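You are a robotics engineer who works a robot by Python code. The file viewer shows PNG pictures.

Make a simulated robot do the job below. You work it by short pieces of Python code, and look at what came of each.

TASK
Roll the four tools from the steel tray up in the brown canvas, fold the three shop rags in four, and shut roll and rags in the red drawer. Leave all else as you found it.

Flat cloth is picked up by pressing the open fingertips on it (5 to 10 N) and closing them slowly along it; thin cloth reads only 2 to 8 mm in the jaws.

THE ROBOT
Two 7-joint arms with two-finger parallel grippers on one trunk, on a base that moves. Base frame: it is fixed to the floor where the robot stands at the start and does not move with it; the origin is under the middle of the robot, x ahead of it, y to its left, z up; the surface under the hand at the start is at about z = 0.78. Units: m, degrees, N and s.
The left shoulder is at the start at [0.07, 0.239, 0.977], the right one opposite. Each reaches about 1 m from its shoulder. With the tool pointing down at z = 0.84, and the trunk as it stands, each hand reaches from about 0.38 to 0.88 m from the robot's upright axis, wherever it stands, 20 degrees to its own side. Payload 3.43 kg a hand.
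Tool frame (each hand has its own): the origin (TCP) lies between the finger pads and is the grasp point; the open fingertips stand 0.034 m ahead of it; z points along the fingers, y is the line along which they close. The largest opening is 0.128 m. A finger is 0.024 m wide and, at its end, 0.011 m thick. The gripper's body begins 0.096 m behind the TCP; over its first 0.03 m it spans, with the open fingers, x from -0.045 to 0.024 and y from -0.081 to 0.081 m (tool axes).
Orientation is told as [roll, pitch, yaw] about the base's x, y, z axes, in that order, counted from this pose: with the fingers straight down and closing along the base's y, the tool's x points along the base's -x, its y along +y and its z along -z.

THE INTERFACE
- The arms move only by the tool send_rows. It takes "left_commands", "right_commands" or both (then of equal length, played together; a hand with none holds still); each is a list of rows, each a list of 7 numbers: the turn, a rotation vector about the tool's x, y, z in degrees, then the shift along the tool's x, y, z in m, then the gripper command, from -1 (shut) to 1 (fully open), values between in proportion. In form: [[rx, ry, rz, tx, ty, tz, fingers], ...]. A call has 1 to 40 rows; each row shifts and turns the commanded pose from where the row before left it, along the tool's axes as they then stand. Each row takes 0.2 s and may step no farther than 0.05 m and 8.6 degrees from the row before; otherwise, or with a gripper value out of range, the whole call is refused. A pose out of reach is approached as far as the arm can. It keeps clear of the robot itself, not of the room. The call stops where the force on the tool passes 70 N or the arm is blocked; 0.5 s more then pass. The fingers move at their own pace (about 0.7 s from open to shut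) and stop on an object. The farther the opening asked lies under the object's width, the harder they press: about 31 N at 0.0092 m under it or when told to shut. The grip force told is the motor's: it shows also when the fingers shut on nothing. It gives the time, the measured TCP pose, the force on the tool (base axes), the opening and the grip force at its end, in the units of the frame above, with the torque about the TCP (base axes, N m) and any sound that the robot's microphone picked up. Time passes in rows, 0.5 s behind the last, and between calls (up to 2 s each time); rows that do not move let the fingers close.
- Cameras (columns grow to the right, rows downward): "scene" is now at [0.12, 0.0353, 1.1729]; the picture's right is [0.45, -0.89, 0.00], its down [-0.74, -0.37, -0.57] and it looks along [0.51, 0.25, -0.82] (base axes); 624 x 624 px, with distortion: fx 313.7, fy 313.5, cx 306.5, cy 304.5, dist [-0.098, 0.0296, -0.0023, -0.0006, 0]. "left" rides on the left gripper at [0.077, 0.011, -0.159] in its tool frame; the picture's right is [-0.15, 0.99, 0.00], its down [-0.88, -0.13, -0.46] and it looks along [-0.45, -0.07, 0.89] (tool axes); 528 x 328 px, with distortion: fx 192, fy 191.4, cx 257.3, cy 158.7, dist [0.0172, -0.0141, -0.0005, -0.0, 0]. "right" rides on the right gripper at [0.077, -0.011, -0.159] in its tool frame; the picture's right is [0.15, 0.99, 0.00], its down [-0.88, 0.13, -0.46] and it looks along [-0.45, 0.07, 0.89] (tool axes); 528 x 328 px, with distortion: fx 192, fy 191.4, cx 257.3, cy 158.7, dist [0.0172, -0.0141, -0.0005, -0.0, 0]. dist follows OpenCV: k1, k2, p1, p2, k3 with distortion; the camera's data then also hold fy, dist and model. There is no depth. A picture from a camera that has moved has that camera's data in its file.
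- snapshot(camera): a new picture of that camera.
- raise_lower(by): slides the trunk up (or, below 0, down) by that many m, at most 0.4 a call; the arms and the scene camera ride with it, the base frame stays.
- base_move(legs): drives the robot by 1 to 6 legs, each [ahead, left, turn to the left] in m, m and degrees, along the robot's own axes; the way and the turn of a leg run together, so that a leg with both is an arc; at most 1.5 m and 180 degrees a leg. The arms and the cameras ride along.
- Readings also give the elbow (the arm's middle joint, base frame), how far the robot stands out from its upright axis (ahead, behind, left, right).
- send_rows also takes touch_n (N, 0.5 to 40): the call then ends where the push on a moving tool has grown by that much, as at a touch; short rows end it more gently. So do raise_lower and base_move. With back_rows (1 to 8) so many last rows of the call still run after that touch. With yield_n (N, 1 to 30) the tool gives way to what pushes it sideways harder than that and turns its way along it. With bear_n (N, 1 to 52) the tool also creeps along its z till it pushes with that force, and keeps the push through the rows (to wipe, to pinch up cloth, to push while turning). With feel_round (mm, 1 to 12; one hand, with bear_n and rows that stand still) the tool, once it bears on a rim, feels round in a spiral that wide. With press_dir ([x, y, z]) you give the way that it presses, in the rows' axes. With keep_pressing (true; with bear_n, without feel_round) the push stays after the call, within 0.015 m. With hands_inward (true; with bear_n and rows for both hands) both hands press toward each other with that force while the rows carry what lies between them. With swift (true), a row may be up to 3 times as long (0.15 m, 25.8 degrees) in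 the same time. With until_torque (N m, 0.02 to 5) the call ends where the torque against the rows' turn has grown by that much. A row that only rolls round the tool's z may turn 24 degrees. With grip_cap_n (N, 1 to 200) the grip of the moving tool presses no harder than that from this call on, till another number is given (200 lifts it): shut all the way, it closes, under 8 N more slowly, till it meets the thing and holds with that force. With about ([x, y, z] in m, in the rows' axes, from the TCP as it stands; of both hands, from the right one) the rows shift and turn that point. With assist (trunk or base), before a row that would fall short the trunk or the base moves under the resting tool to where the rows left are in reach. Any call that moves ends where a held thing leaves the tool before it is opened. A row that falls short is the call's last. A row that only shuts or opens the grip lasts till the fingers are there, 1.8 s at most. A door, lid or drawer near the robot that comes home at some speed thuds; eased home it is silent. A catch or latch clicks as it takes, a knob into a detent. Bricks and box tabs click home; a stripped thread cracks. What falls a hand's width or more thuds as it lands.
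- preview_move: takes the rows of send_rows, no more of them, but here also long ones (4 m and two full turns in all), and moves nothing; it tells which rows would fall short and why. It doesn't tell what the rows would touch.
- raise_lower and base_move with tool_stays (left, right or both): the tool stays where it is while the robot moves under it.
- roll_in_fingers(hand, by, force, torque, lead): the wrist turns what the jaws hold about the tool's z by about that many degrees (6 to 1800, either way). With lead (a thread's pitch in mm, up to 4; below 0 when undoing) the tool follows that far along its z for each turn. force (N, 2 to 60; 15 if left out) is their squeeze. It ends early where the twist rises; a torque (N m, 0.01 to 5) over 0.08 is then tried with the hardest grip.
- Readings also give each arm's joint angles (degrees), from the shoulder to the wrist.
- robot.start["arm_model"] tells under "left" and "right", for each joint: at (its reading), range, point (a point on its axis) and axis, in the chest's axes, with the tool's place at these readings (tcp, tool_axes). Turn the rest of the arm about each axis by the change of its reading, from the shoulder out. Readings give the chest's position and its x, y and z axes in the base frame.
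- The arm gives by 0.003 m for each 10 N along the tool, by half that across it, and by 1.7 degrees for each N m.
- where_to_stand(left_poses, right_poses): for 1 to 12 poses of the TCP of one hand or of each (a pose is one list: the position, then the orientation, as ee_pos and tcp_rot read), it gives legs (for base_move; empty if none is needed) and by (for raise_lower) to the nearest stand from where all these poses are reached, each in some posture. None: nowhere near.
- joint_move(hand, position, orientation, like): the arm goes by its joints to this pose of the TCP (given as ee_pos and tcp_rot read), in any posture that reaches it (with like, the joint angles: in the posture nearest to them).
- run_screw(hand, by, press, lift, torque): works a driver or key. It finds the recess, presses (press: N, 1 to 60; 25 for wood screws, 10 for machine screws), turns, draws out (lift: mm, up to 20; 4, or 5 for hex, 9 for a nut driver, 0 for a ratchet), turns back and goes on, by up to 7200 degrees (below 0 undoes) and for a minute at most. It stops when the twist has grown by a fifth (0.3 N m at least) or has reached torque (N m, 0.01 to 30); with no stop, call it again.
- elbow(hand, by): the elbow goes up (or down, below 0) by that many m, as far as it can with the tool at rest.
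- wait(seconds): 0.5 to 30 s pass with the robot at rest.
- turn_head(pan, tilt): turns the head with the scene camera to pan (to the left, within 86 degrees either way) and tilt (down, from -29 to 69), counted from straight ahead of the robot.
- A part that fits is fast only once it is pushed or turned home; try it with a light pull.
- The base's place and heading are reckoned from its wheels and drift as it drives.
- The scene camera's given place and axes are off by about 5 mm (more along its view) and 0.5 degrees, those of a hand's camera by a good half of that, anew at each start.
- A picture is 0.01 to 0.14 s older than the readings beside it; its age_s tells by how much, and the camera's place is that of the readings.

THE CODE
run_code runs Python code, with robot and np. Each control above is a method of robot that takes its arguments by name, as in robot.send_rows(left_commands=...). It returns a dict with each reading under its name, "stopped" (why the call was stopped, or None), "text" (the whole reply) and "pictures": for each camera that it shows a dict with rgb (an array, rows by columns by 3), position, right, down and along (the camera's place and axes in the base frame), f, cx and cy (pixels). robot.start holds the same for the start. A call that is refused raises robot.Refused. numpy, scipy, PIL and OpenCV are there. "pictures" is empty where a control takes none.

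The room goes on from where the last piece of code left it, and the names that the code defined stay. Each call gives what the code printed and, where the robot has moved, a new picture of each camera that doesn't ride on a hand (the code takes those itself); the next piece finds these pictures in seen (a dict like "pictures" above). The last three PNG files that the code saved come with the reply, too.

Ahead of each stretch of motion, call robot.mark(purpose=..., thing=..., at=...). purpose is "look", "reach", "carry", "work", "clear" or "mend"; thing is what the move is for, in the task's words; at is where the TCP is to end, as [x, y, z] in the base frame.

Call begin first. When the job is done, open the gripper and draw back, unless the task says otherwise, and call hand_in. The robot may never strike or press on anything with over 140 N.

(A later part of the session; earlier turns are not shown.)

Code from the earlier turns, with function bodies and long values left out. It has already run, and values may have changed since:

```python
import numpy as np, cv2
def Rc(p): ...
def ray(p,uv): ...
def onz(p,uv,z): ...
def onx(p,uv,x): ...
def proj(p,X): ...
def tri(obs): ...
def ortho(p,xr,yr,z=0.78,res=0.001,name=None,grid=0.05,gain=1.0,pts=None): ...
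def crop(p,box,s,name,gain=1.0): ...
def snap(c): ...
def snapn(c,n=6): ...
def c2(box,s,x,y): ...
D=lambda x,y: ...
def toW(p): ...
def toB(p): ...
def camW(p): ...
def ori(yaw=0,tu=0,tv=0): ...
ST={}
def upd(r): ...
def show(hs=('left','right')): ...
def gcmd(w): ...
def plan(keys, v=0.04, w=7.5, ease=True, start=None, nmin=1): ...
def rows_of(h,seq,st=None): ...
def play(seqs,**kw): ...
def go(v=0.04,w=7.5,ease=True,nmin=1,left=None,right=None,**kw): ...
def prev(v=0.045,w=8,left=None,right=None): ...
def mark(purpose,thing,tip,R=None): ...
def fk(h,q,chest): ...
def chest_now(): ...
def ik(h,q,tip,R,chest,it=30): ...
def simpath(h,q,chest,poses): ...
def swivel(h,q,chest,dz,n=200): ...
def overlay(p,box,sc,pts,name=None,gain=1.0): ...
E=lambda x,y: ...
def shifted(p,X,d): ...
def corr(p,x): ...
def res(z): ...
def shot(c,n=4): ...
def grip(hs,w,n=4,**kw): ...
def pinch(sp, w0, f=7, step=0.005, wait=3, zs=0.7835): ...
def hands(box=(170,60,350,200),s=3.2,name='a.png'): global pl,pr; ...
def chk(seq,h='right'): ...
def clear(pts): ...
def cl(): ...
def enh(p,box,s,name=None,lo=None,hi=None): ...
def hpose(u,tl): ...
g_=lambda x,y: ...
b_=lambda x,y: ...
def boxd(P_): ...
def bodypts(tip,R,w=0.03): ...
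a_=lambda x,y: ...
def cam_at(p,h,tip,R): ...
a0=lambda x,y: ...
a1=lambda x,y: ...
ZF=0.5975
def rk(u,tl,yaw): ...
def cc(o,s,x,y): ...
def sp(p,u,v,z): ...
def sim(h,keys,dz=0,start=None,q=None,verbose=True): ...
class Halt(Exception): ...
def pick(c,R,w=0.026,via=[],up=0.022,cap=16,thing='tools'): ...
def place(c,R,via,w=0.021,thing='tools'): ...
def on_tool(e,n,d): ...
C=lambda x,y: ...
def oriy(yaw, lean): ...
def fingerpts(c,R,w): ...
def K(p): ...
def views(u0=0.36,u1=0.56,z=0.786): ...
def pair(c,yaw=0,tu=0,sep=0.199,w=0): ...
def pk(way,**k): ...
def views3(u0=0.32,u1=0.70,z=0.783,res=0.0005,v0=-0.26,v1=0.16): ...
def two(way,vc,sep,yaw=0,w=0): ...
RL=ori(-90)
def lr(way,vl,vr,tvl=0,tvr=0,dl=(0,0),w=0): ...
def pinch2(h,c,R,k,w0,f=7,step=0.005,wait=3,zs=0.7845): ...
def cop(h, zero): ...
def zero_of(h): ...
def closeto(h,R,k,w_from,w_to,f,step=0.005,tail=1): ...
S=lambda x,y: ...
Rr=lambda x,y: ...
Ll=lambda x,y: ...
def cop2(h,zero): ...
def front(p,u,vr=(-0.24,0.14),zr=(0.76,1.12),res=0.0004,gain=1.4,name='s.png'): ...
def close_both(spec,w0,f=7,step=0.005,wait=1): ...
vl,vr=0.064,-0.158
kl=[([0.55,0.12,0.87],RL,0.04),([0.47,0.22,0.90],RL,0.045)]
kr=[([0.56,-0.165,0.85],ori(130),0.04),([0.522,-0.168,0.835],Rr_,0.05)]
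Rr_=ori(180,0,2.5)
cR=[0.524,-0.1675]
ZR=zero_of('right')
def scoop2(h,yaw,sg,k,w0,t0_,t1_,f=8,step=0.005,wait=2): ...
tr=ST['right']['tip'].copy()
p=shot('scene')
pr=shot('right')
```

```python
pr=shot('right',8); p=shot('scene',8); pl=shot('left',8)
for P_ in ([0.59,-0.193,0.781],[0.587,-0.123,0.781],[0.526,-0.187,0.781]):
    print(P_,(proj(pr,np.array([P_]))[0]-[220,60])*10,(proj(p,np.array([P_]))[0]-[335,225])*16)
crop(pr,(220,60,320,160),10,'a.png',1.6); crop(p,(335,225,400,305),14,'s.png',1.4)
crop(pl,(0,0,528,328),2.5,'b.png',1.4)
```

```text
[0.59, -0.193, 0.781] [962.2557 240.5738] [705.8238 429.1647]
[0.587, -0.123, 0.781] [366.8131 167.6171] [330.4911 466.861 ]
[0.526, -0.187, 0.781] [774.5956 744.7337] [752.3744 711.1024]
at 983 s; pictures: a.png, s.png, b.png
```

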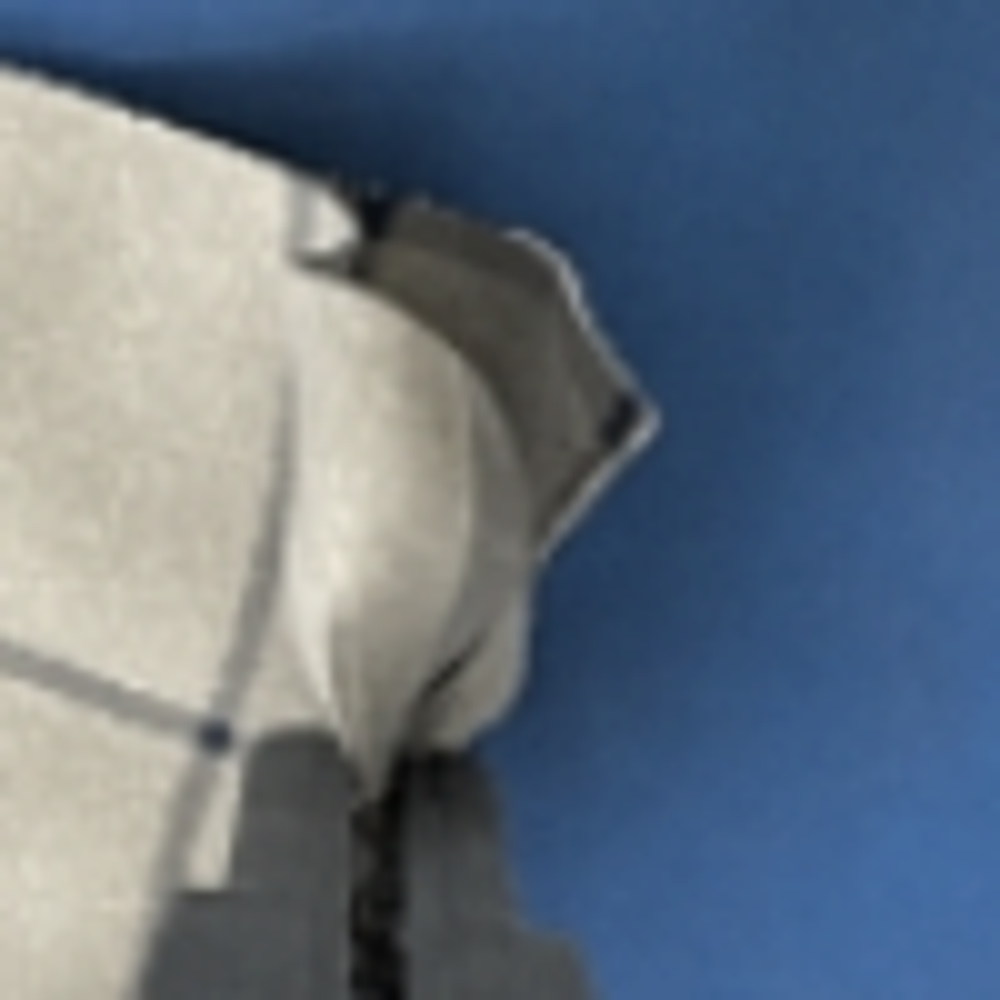

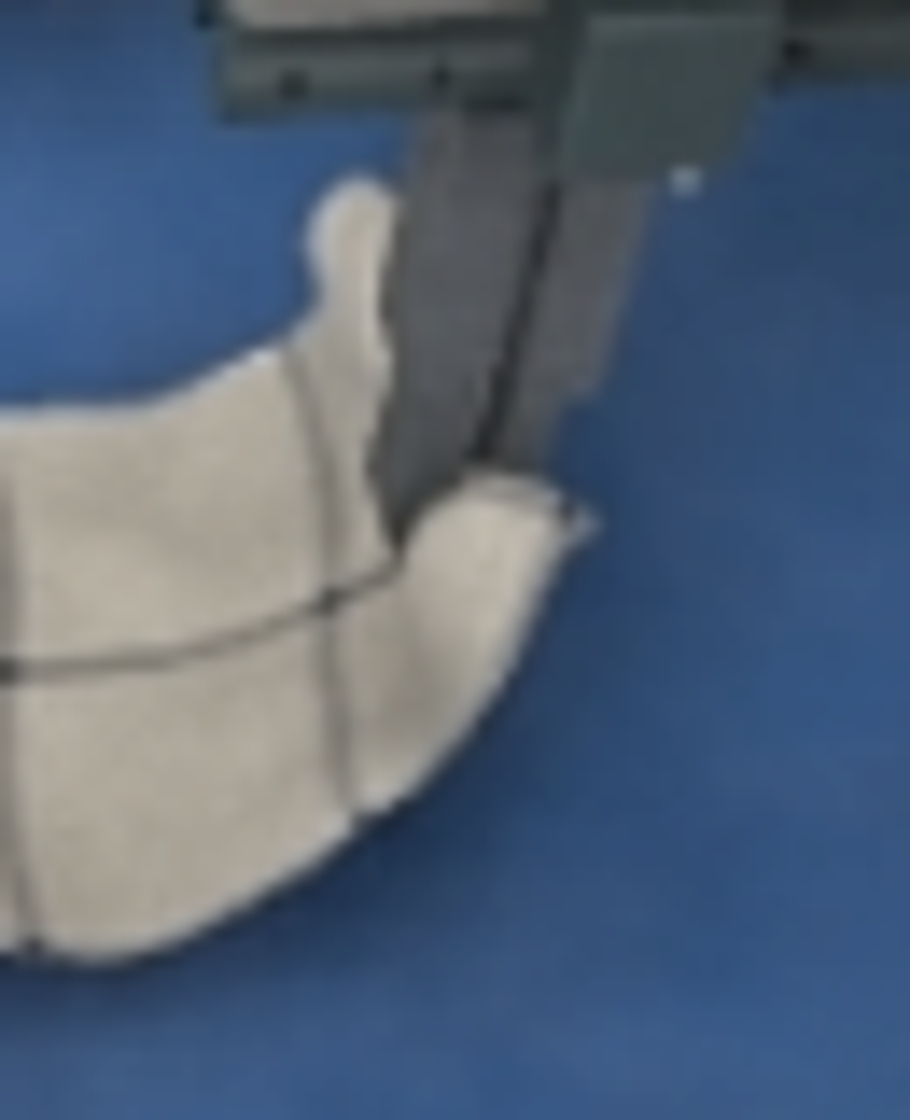

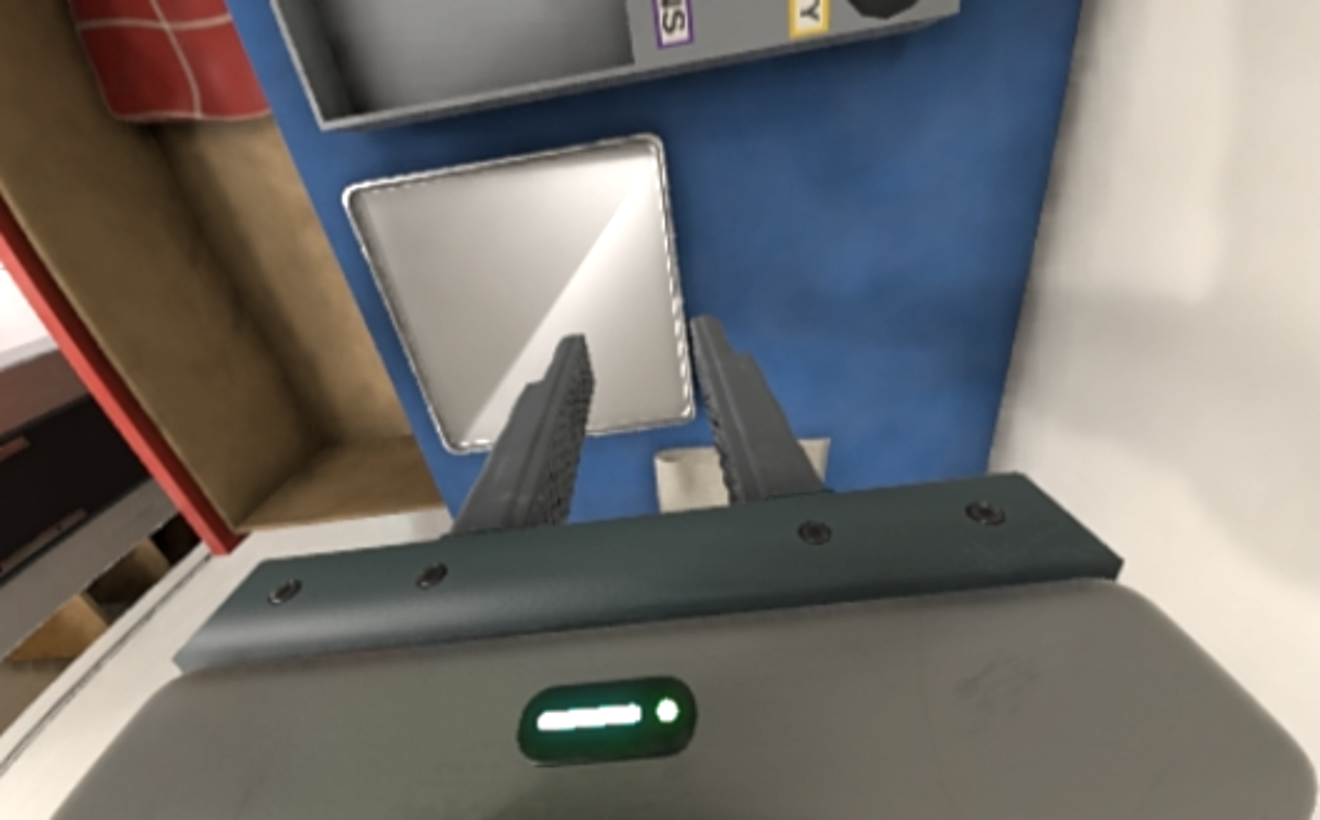

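```python
U=0.118
k1=[([0.52,-0.085,0.92],ori(180),0),([0.505,-0.04,1.01],ori(180),0),([0.45,-0.01,1.07],ori(180),0)]
k2=[([0.30,0.10,1.075],ori(180),0),([0.195,0.18,1.055],ori(180,-4,0),0),([0.15,0.205,0.98],ori(180,-4,0),0),([U,0.21,0.885],ori(180,-2,0),0)]
k3=[([U,0.21,0.858],ori(180,-2,0),0),([U,0.235,0.832],ori(180),0),([U,0.31,0.77],ori(180),0),([U,0.375,0.715],ori(180),0),([U,0.32,0.686],ori(180),0),([U,0.26,0.616],ori(180),0)]
q,o=sim('right',k1+k2+k3)
for k in k2+k3: print(k[0],boxd(bodypts(np.array(k[0]),k[1],0.004)))
prev(right=k1+k2+k3)
```

```text
right [ 0.52  -0.085  0.92 ] clear 0.087 err 0.000 [  90.   33. -104.   94.   89.  -76. -119.] [ 0.34 -0.36  1.27]
right [ 0.505 -0.04   1.01 ] clear 0.101 err 0.000 [  97.   30. -100.   97.   95.  -82. -113.] [ 0.34 -0.33  1.32]
right [ 0.45 -0.01  1.07] clear 0.113 err 0.000 [ 102.   29.  -97.  106.  100.  -86. -103.] [ 0.34 -0.33  1.36]
right [0.3   0.1   1.075] clear 0.121 err 0.000 [105.  15. -95. 123. 101. -82. -73.] [ 0.37 -0.23  1.39]
right [0.195 0.18  1.055] clear 0.188 err 0.000 [103.  -1. -94. 124. 102. -77. -57.] [ 0.37 -0.11  1.38]
right [0.15  0.205 0.98 ] clear 0.212 err 0.000 [  98.   -9. -101.  125.   92.  -73.  -47.] [ 0.37 -0.05  1.33]
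right [0.118 0.21  0.885] clear 0.212 err 0.000 [  89.  -15. -113.  125.   77.  -70.  -38.] [ 0.36 -0.01  1.27]
right [0.118 0.21  0.858] clear 0.212 err 0.000 [  87.  -16. -116.  123.   74.  -69.  -38.] [ 0.36 -0.01  1.25]
right [0.118 0.235 0.832] clear 0.212 err 0.000 [  84.  -20. -119.  118.   72.  -69.  -38.] [0.35 0.02 1.23]
right [0.118 0.31  0.77 ] clear 0.212 err 0.005 [  67.  -22. -116.  100.   66.  -78.  -50.] [0.31 0.04 1.12]
right [0.118 0.375 0.715] clear 0.212 err 0.035 [  47.  -22. -107.   81.   51.  -88.  -67.] [0.23 0.04 1.01]
right [0.118 0.32  0.686] clear 0.212 err 0.001 [  46.  -17. -109.   88.   49.  -86.  -65.] [0.24 0.01 1.  ]
right [0.118 0.26  0.616] clear 0.212 err 0.000 [  43.  -10. -114.   89.   43.  -80.  -66.] [ 0.23 -0.05  0.97]
[0.3, 0.1, 1.075] [0.33, 0.428, 0.367, 0.558, 0.354]
[0.195, 0.18, 1.055] [0.317, 0.362, 0.365, 0.485, 0.316]
[0.15, 0.205, 0.98] [0.26, 0.275, 0.307, 0.416, 0.268]
[0.118, 0.21, 0.885] [0.203, 0.174, 0.231, 0.358, 0.235]
[0.118, 0.21, 0.858] [0.185, 0.15, 0.212, 0.345, 0.225]
[0.118, 0.235, 0.832] [0.172, 0.125, 0.215, 0.312, 0.21]
[0.118, 0.31, 0.77] [0.15, 0.077, 0.248, 0.218, 0.155]
[0.118, 0.375, 0.715] [0.121, 0.06, 0.277, 0.133, 0.116]
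[0.118, 0.32, 0.686] [0.095, 0.06, 0.215, 0.16, 0.102]
[0.118, 0.26, 0.616] [0.051, 0.027, 0.143, 0.203, 0.1]
27 rows: right hand would fall short: row 22, 23 (row 22: the arm would meet the robot's body; short by 0.004 m and 0.0 degrees; another posture of the arm reaches the last pose; with assist the robot looks for a place from which the rows are in reach)
at 983 s; pictures: scene
```

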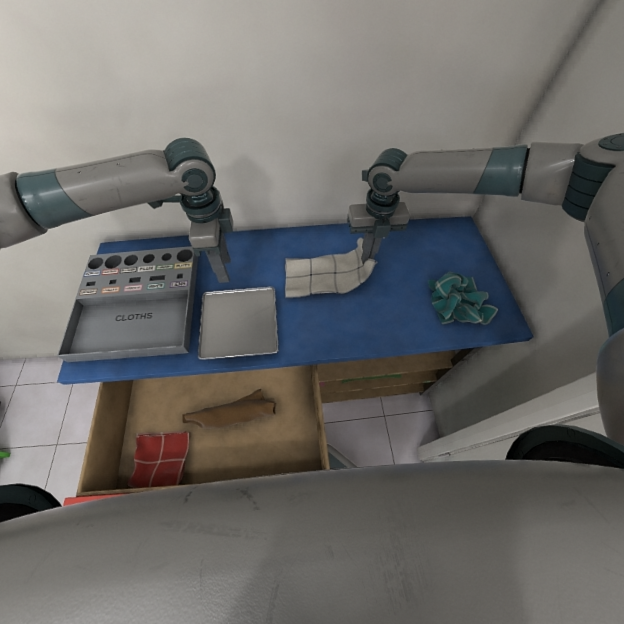

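```python
k3=[([U,0.21,0.858],ori(180,-2,0),0),([U,0.235,0.832],ori(180,-2,2),0),([U,0.31,0.77],ori(180,-2,10),0),([U,0.37,0.715],ori(180,-2,16),0),([U,0.32,0.686],ori(180,-2,8),0),([U,0.26,0.616],ori(180),0)]
q,o=sim('right',k1+k2+k3,verbose=False); print(np.round(o,3).T)
prev(right=k1+k2+k3)
mark('carry','white shop rag',k1[-1][0],k1[-1][1])
go(right=k1,v=0.028); show(['right'])
robot.wait(seconds=1.0)
p=shot('scene',4); crop(p,(260,170,400,330),7,'s.png',1.4)
pr=shot('right',4); crop(pr,(190,40,340,170),7,'a.png',1.4)
```

```text
[[0.087 0.101 0.113 0.121 0.188 0.212 0.212 0.212 0.212 0.212 0.212 0.212 0.212]
 [0.    0.    0.    0.    0.    0.    0.    0.    0.    0.    0.    0.    0.   ]]
27 rows: every row is in reach
t 986.2 stopped None
right tip [ 0.45   -0.01    1.0704] rpy [ -0.3  -0.1 179.6] F [0.4 0.2 1. ] w 0.003 gf 30.9 q [102.6, 29.4, -97.9, 106.9, 100.0, -85.0, -103.0] el [ 0.34 -0.33  1.36]
  > right joints allow a turn about the tool's z of: [300.0, -70.0]
at 988 s; pictures: scene, s.png, a.png
```

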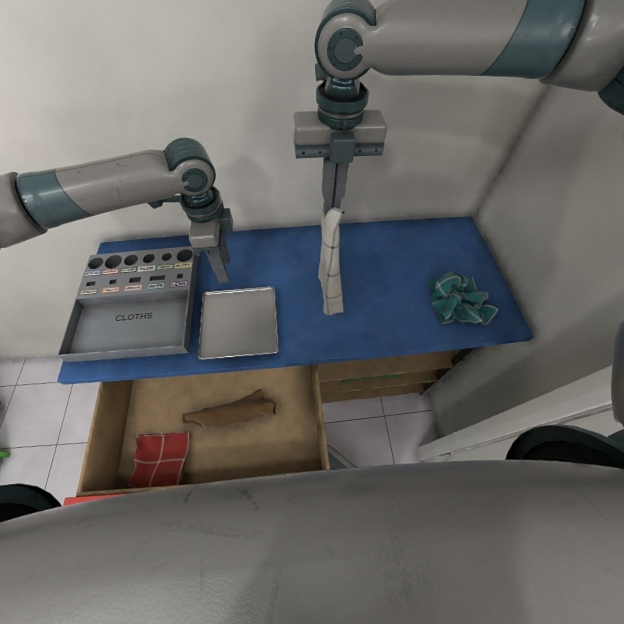

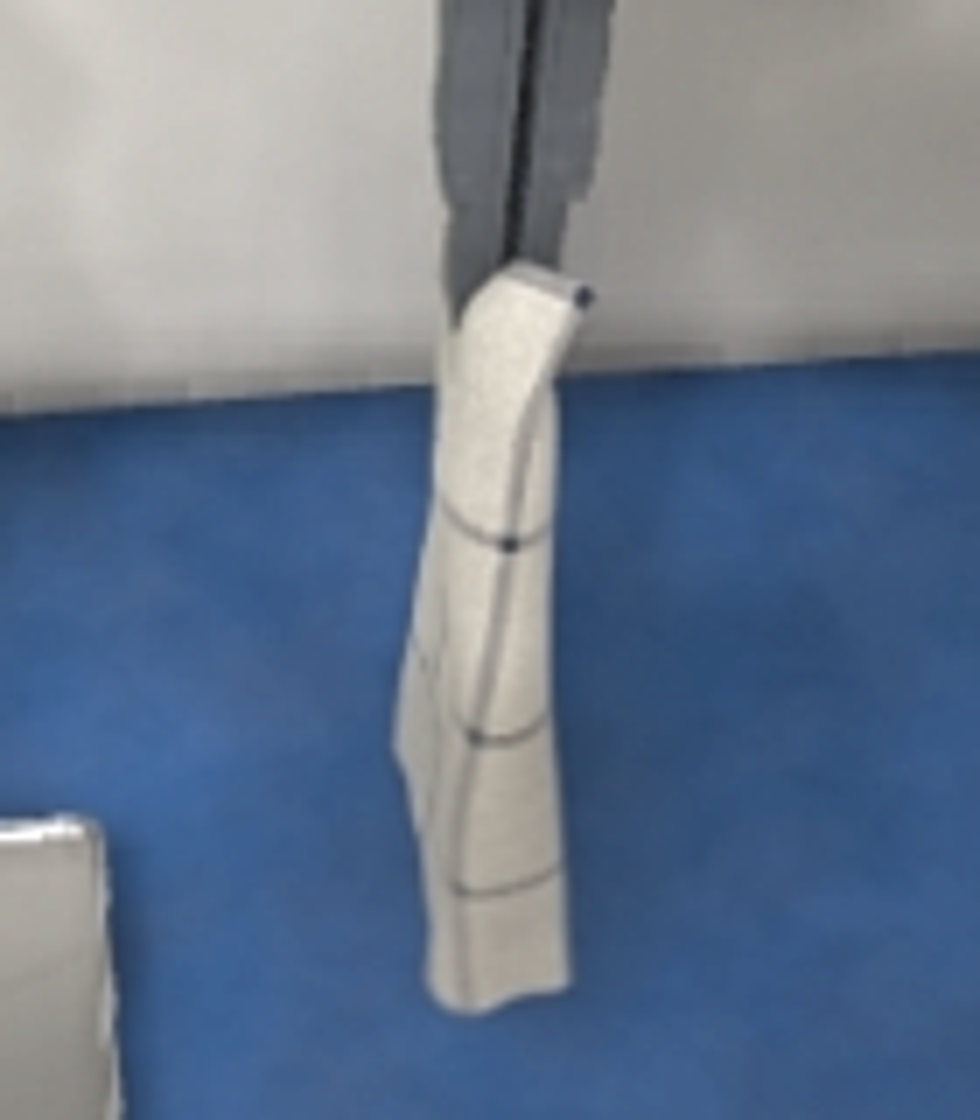

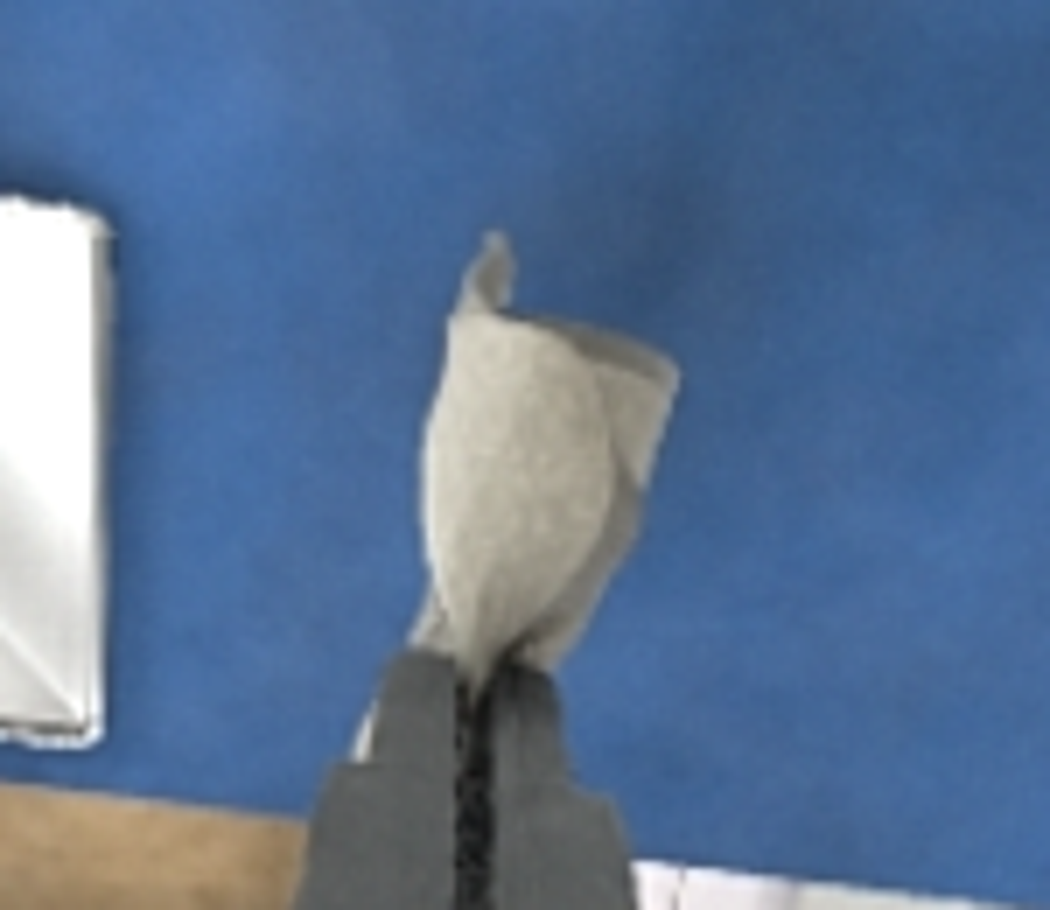

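```python
k2=[([0.30,0.10,1.078],ori(180),0),([0.195,0.18,1.058],ori(180,-3,0),0),([0.15,0.205,0.98],ori(180,-3,0),0),([0.122,0.21,0.885],ori(180,0,0),0)]
mark('carry','white shop rag',k2[-1][0],k2[-1][1])
go(right=k2,v=0.026); show(['right'])
robot.wait(seconds=1.0)
p=shot('scene',4); crop(p,(130,330,350,520),5,'s.png',1.4)
pr=shot('right',4); crop(pr,(120,0,420,240),4,'a.png',1.4)
pl=shot('left',4); crop(pl,(0,0,264,250),4,'b.png',1.4)
```

```text
t 993.4 stopped None
right tip [0.1215 0.2084 0.8831] rpy [   0.     0.  -179.9] F [ 0.4 -0.2  0.5] w 0.003 gf 31.4 q [90.6, -16.3, -114.1, 125.9, 75.5, -70.3, -35.1] el [0.36 0.   1.28]
  > right joints allow a turn about the tool's z of: [160.0, -140.0]
at 994 s; pictures: scene, s.png, a.png, b.png
```

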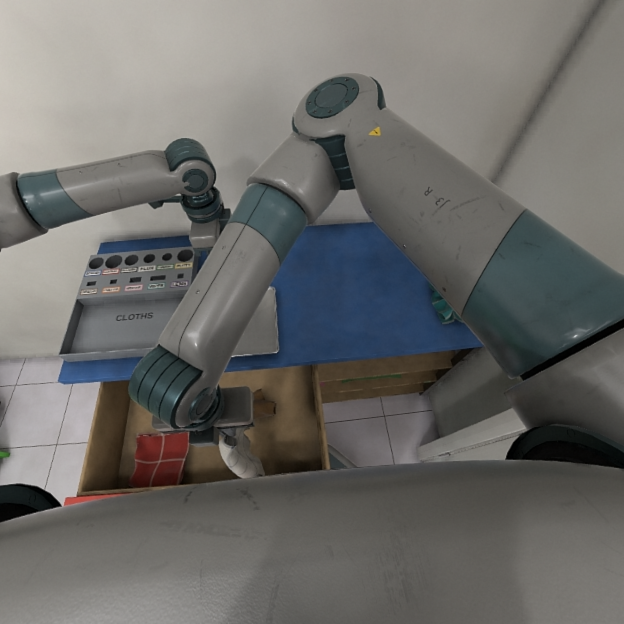

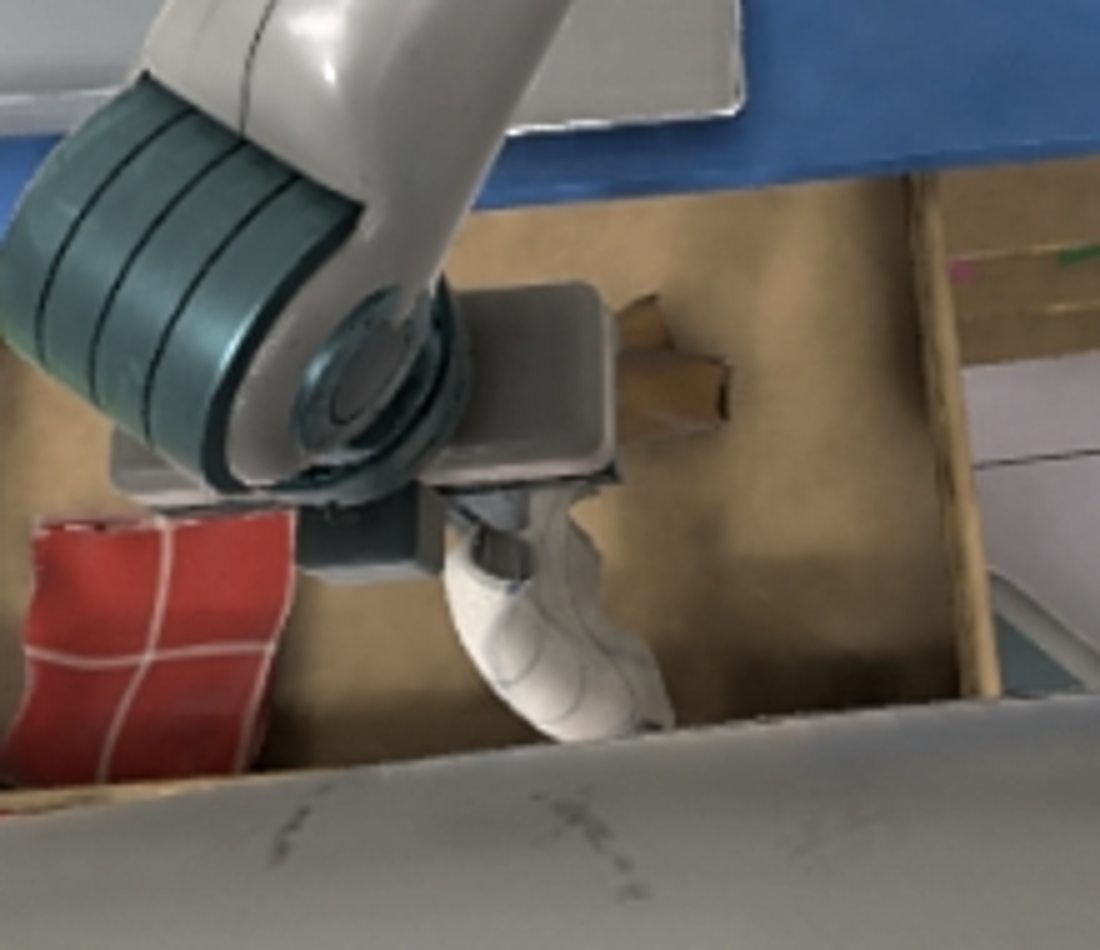

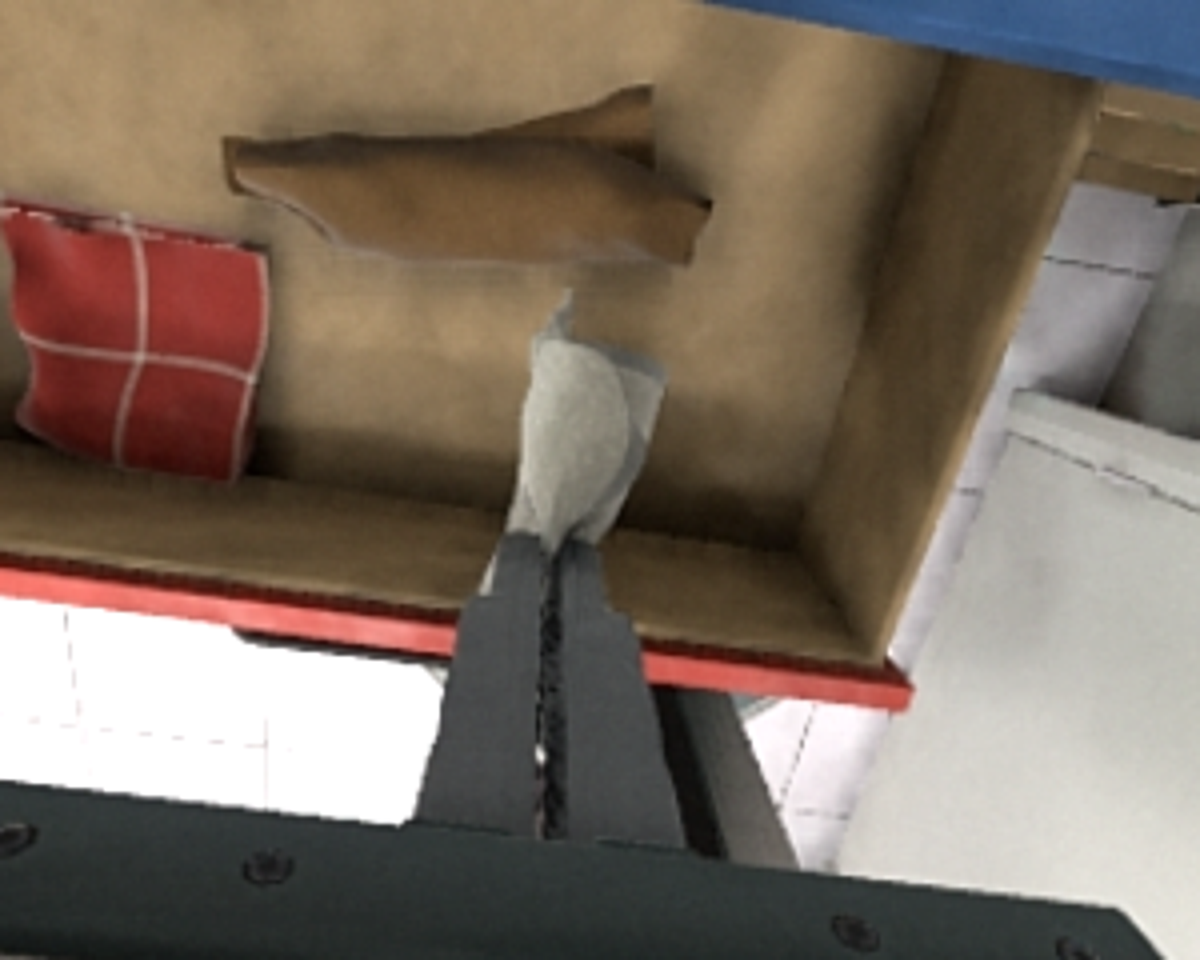

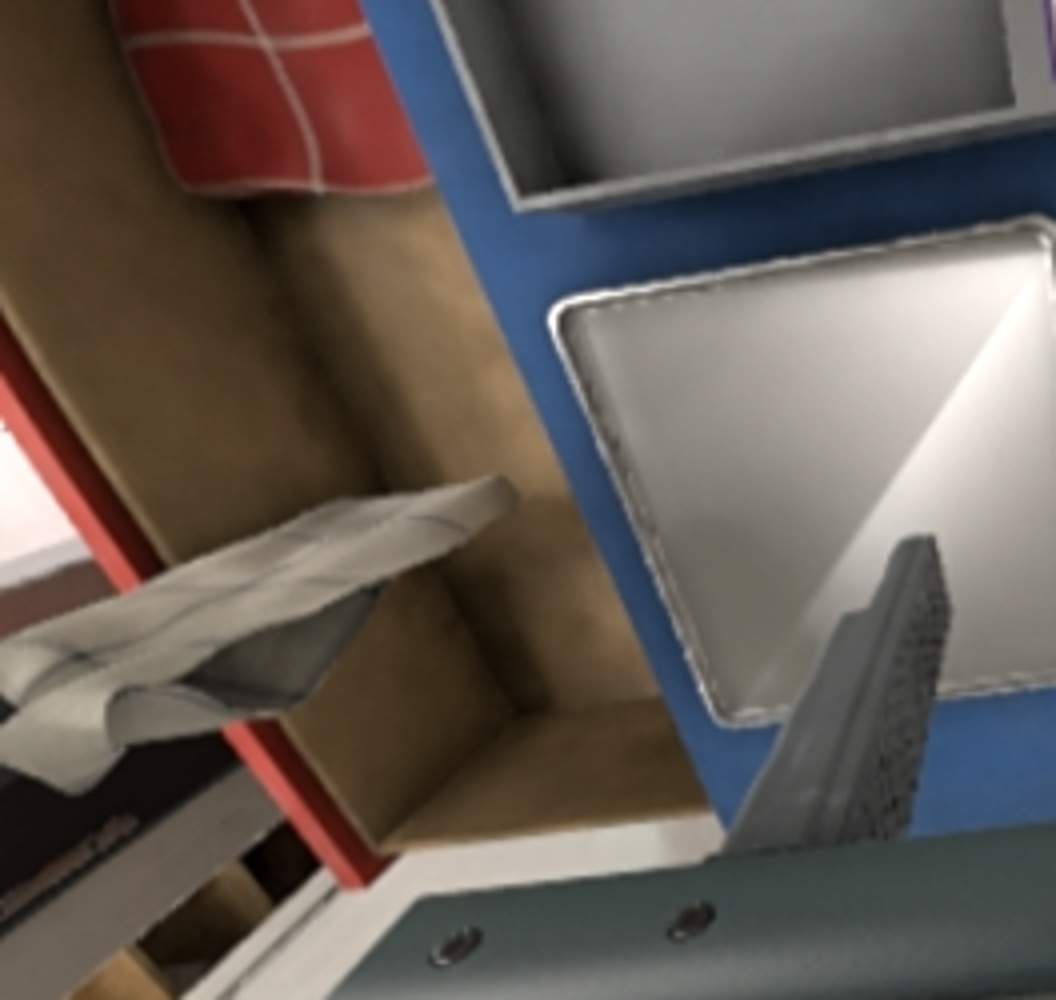

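```python
print(tri([(pr,c2((120,0),4,570,290)),(pl,c2((0,0),4,505,478))]))
for xy in[(670,728),(600,742),(560,742),(645,645),(602,560)]:
    print(xy,[onz(p,c2((130,330),5,*xy),z).round(3) for z in(0.635,0.66)])
ortho(pr,(0.02,0.28),(0.02,0.42),z=ZF+0.01,res=0.0004,grid=0.02,gain=1.5,name='a.png')
```

```text
(array([0.1818, 0.2159, 0.675 ]), [array([-4.6,  0.3]), array([2.6, 3.7])])
(670, 728) [array([0.05 , 0.175, 0.635]), array([0.049, 0.172, 0.66 ])]
(600, 742) [array([0.047, 0.208, 0.635]), array([0.046, 0.205, 0.66 ])]
(560, 742) [array([0.048, 0.228, 0.635]), array([0.047, 0.223, 0.66 ])]
(645, 645) [array([0.089, 0.185, 0.635]), array([0.086, 0.182, 0.66 ])]
(602, 560) [array([0.131, 0.206, 0.635]), array([0.127, 0.202, 0.66 ])]
at 994 s; pictures: a.png
```

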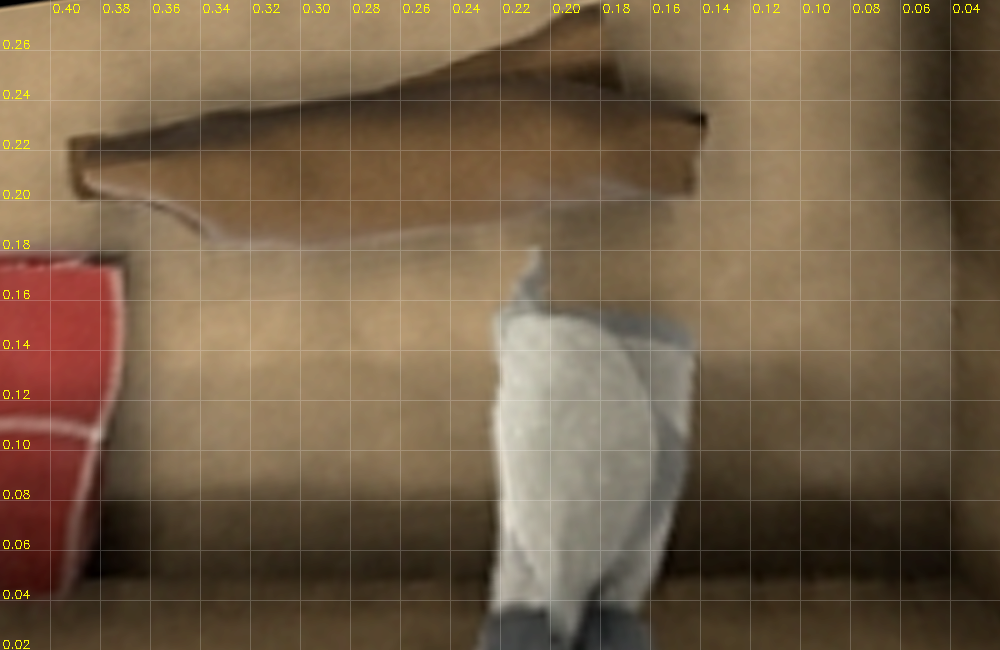

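```python
k3=[([0.123,0.214,0.858],ori(173,0,0),0),([0.123,0.238,0.832],ori(173,0,2),0),([0.122,0.305,0.772],ori(177,0,9),0),([0.120,0.366,0.716],ori(180,0,15),0)]
prev(right=k3)
mark('work','white shop rag',k3[-1][0],k3[-1][1])
go(right=k3,v=0.016); show(['right'])
p=shot('scene',4); crop(p,(130,330,350,520),5,'s.png',1.4)
pr=shot('right',4); crop(pr,(120,0,420,240),4,'a.png',1.4)
ortho(pr,(0.02,0.26),(0.16,0.44),z=ZF+0.003,res=0.0003,grid=0.02,gain=1.5,name='b.png')
```

```text
6 rows: every row is in reach
t 997.9 stopped None
right tip [0.1204 0.3644 0.7156] rpy [-14.4  -0.1 179.9] F [ 0.1 -0.1  1. ] w 0.003 gf 31.2 q [54.9, -16.7, -114.6, 95.9, 46.7, -70.4, -55.1] el [0.27 0.   1.04]
  > right joints allow a turn about the tool's z of: [90.0, -40.0]
at 998 s; pictures: scene, s.png, a.png, b.png
```

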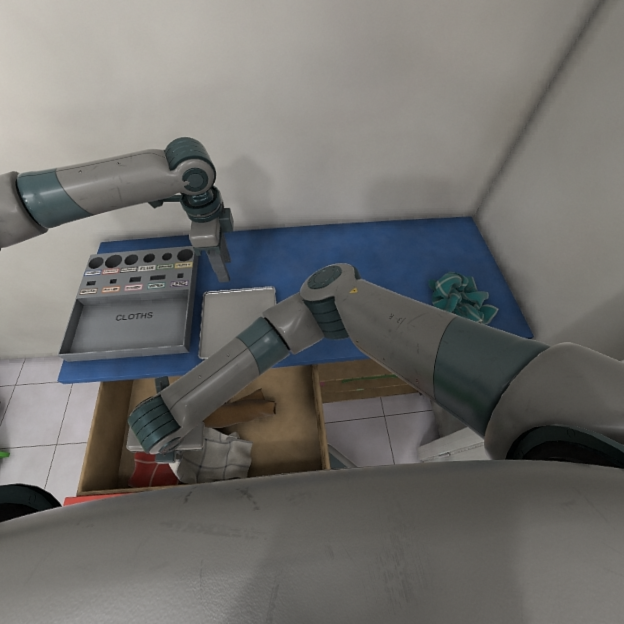

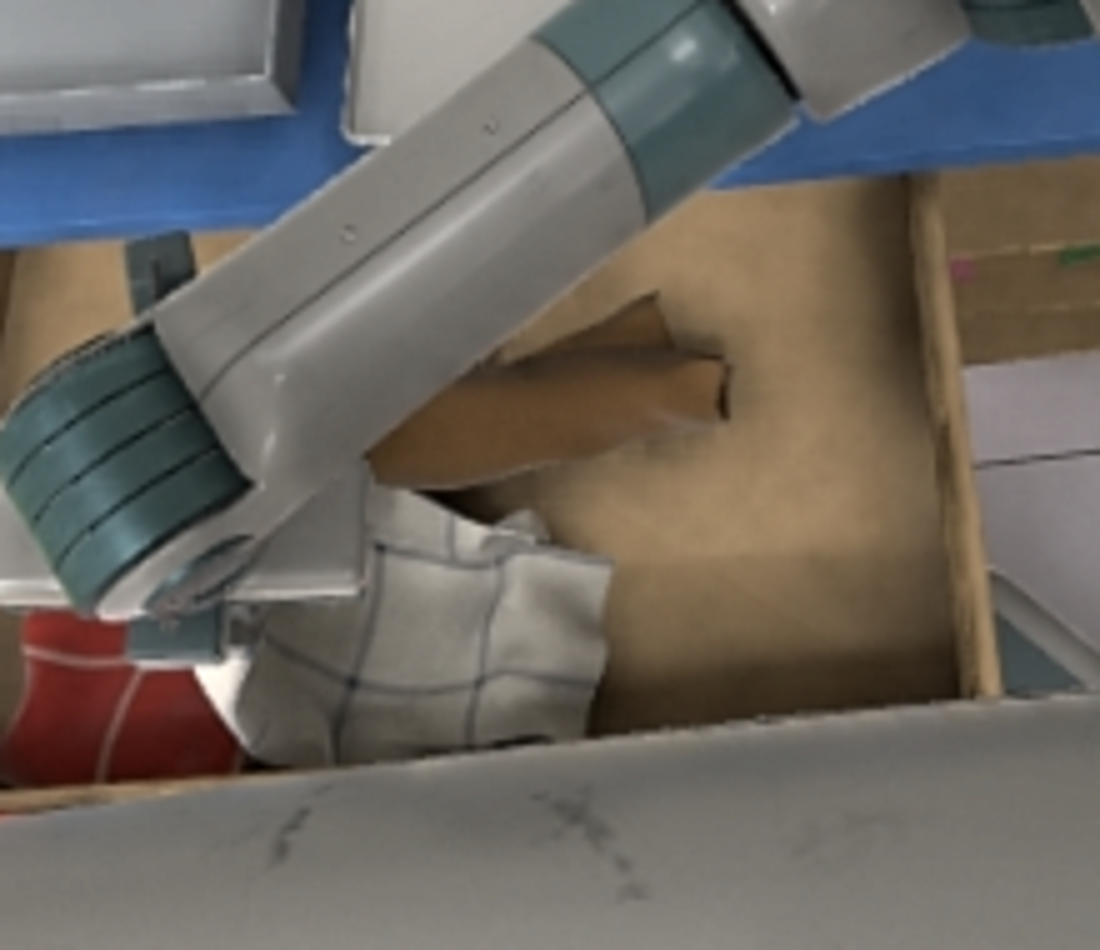

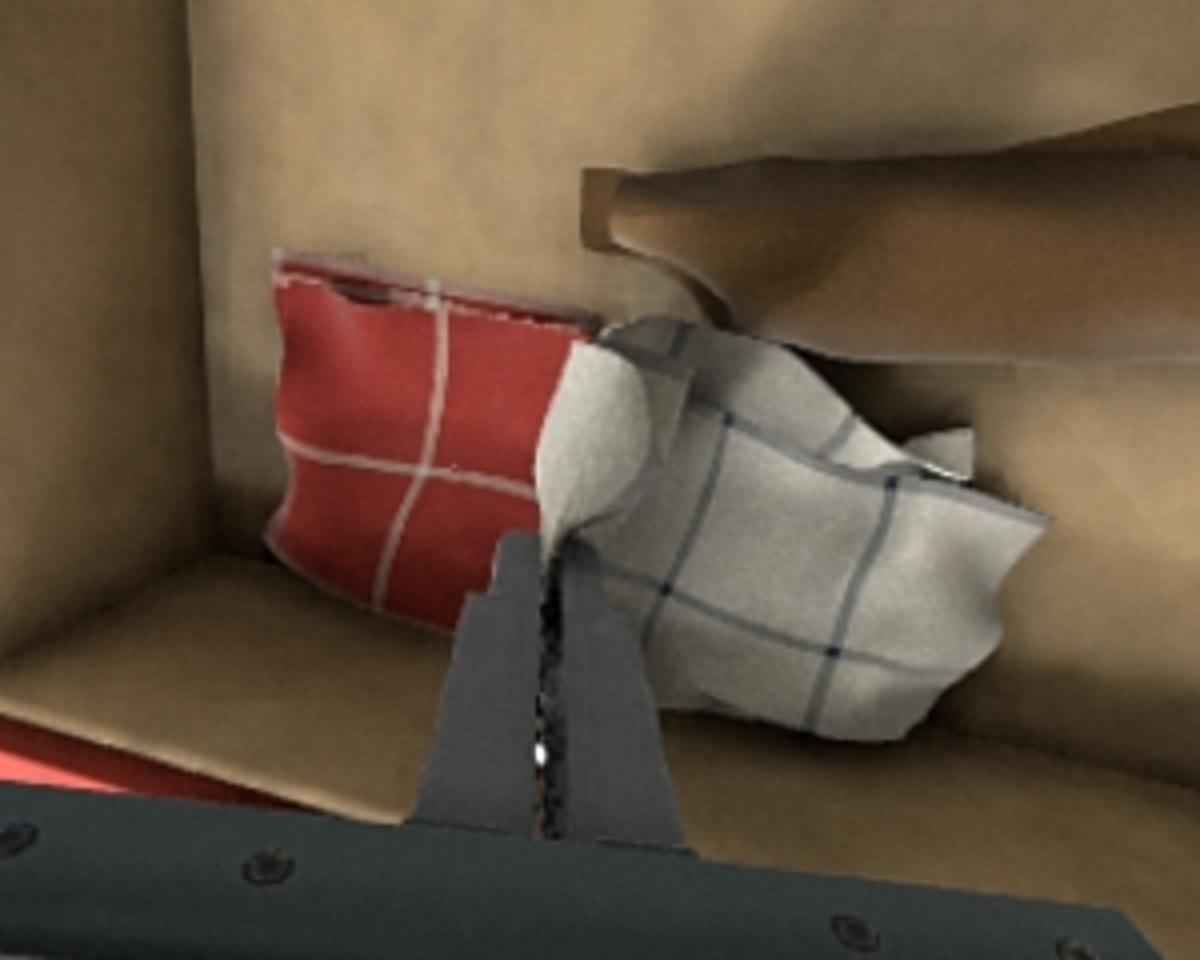

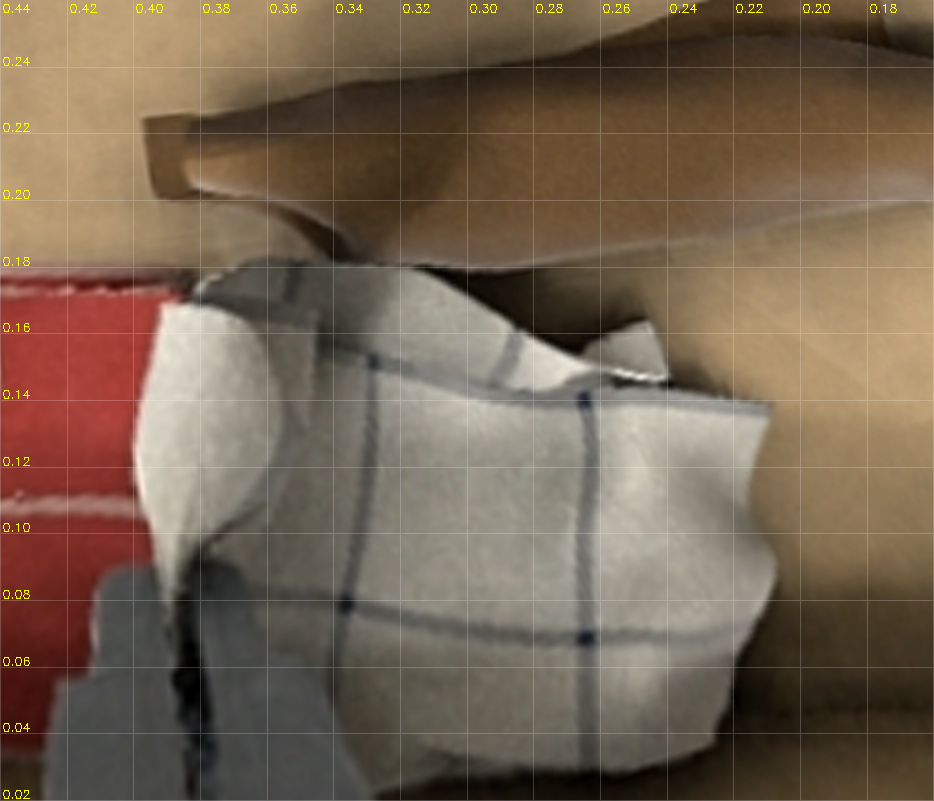

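```python
kk=[([0.125,0.31,0.785],ori(180,0,9),0),([0.135,0.24,0.86],ori(180,-4,2),0),([0.17,0.19,0.925],ori(180,-18,0),0)]
prev(right=kk)
for k in kk: print(boxd(bodypts(np.array(k[0]),k[1],0.004)))
mark('mend','white shop rag',kk[-1][0],kk[-1][1])
go(right=kk,v=0.022); show(['right'])
robot.wait(seconds=1.0)
def look3():
    global p,pl,pr
    p=shot('scene',4); crop(p,(180,350,340,500),7,'s.png',1.4)
    pr=shot('right',4); crop(pr,(170,30,370,210),5,'a.png',1.4)
    pl=shot('left',4); crop(pl,(0,70,200,250),5,'b.png',1.6)
look3()
```

```text
7 rows: every row is in reach
[0.146, 0.089, 0.233, 0.231, 0.166]
[0.171, 0.159, 0.234, 0.32, 0.199]
[0.195, 0.239, 0.248, 0.393, 0.219]
t 1001.6 stopped None
right tip [0.1695 0.1893 0.9239] rpy [  -0.6  -17.8 -179.8] F [0.3 0.5 1.5] w 0.003 gf 30.7 q [73.2, 1.9, -91.9, 117.8, 89.5, -87.4, -63.9] el [ 0.36 -0.13  1.16]
  > right joints allow a turn about the tool's z of: [230.0, -100.0]
at 1003 s; pictures: scene, s.png, a.png, b.png
```

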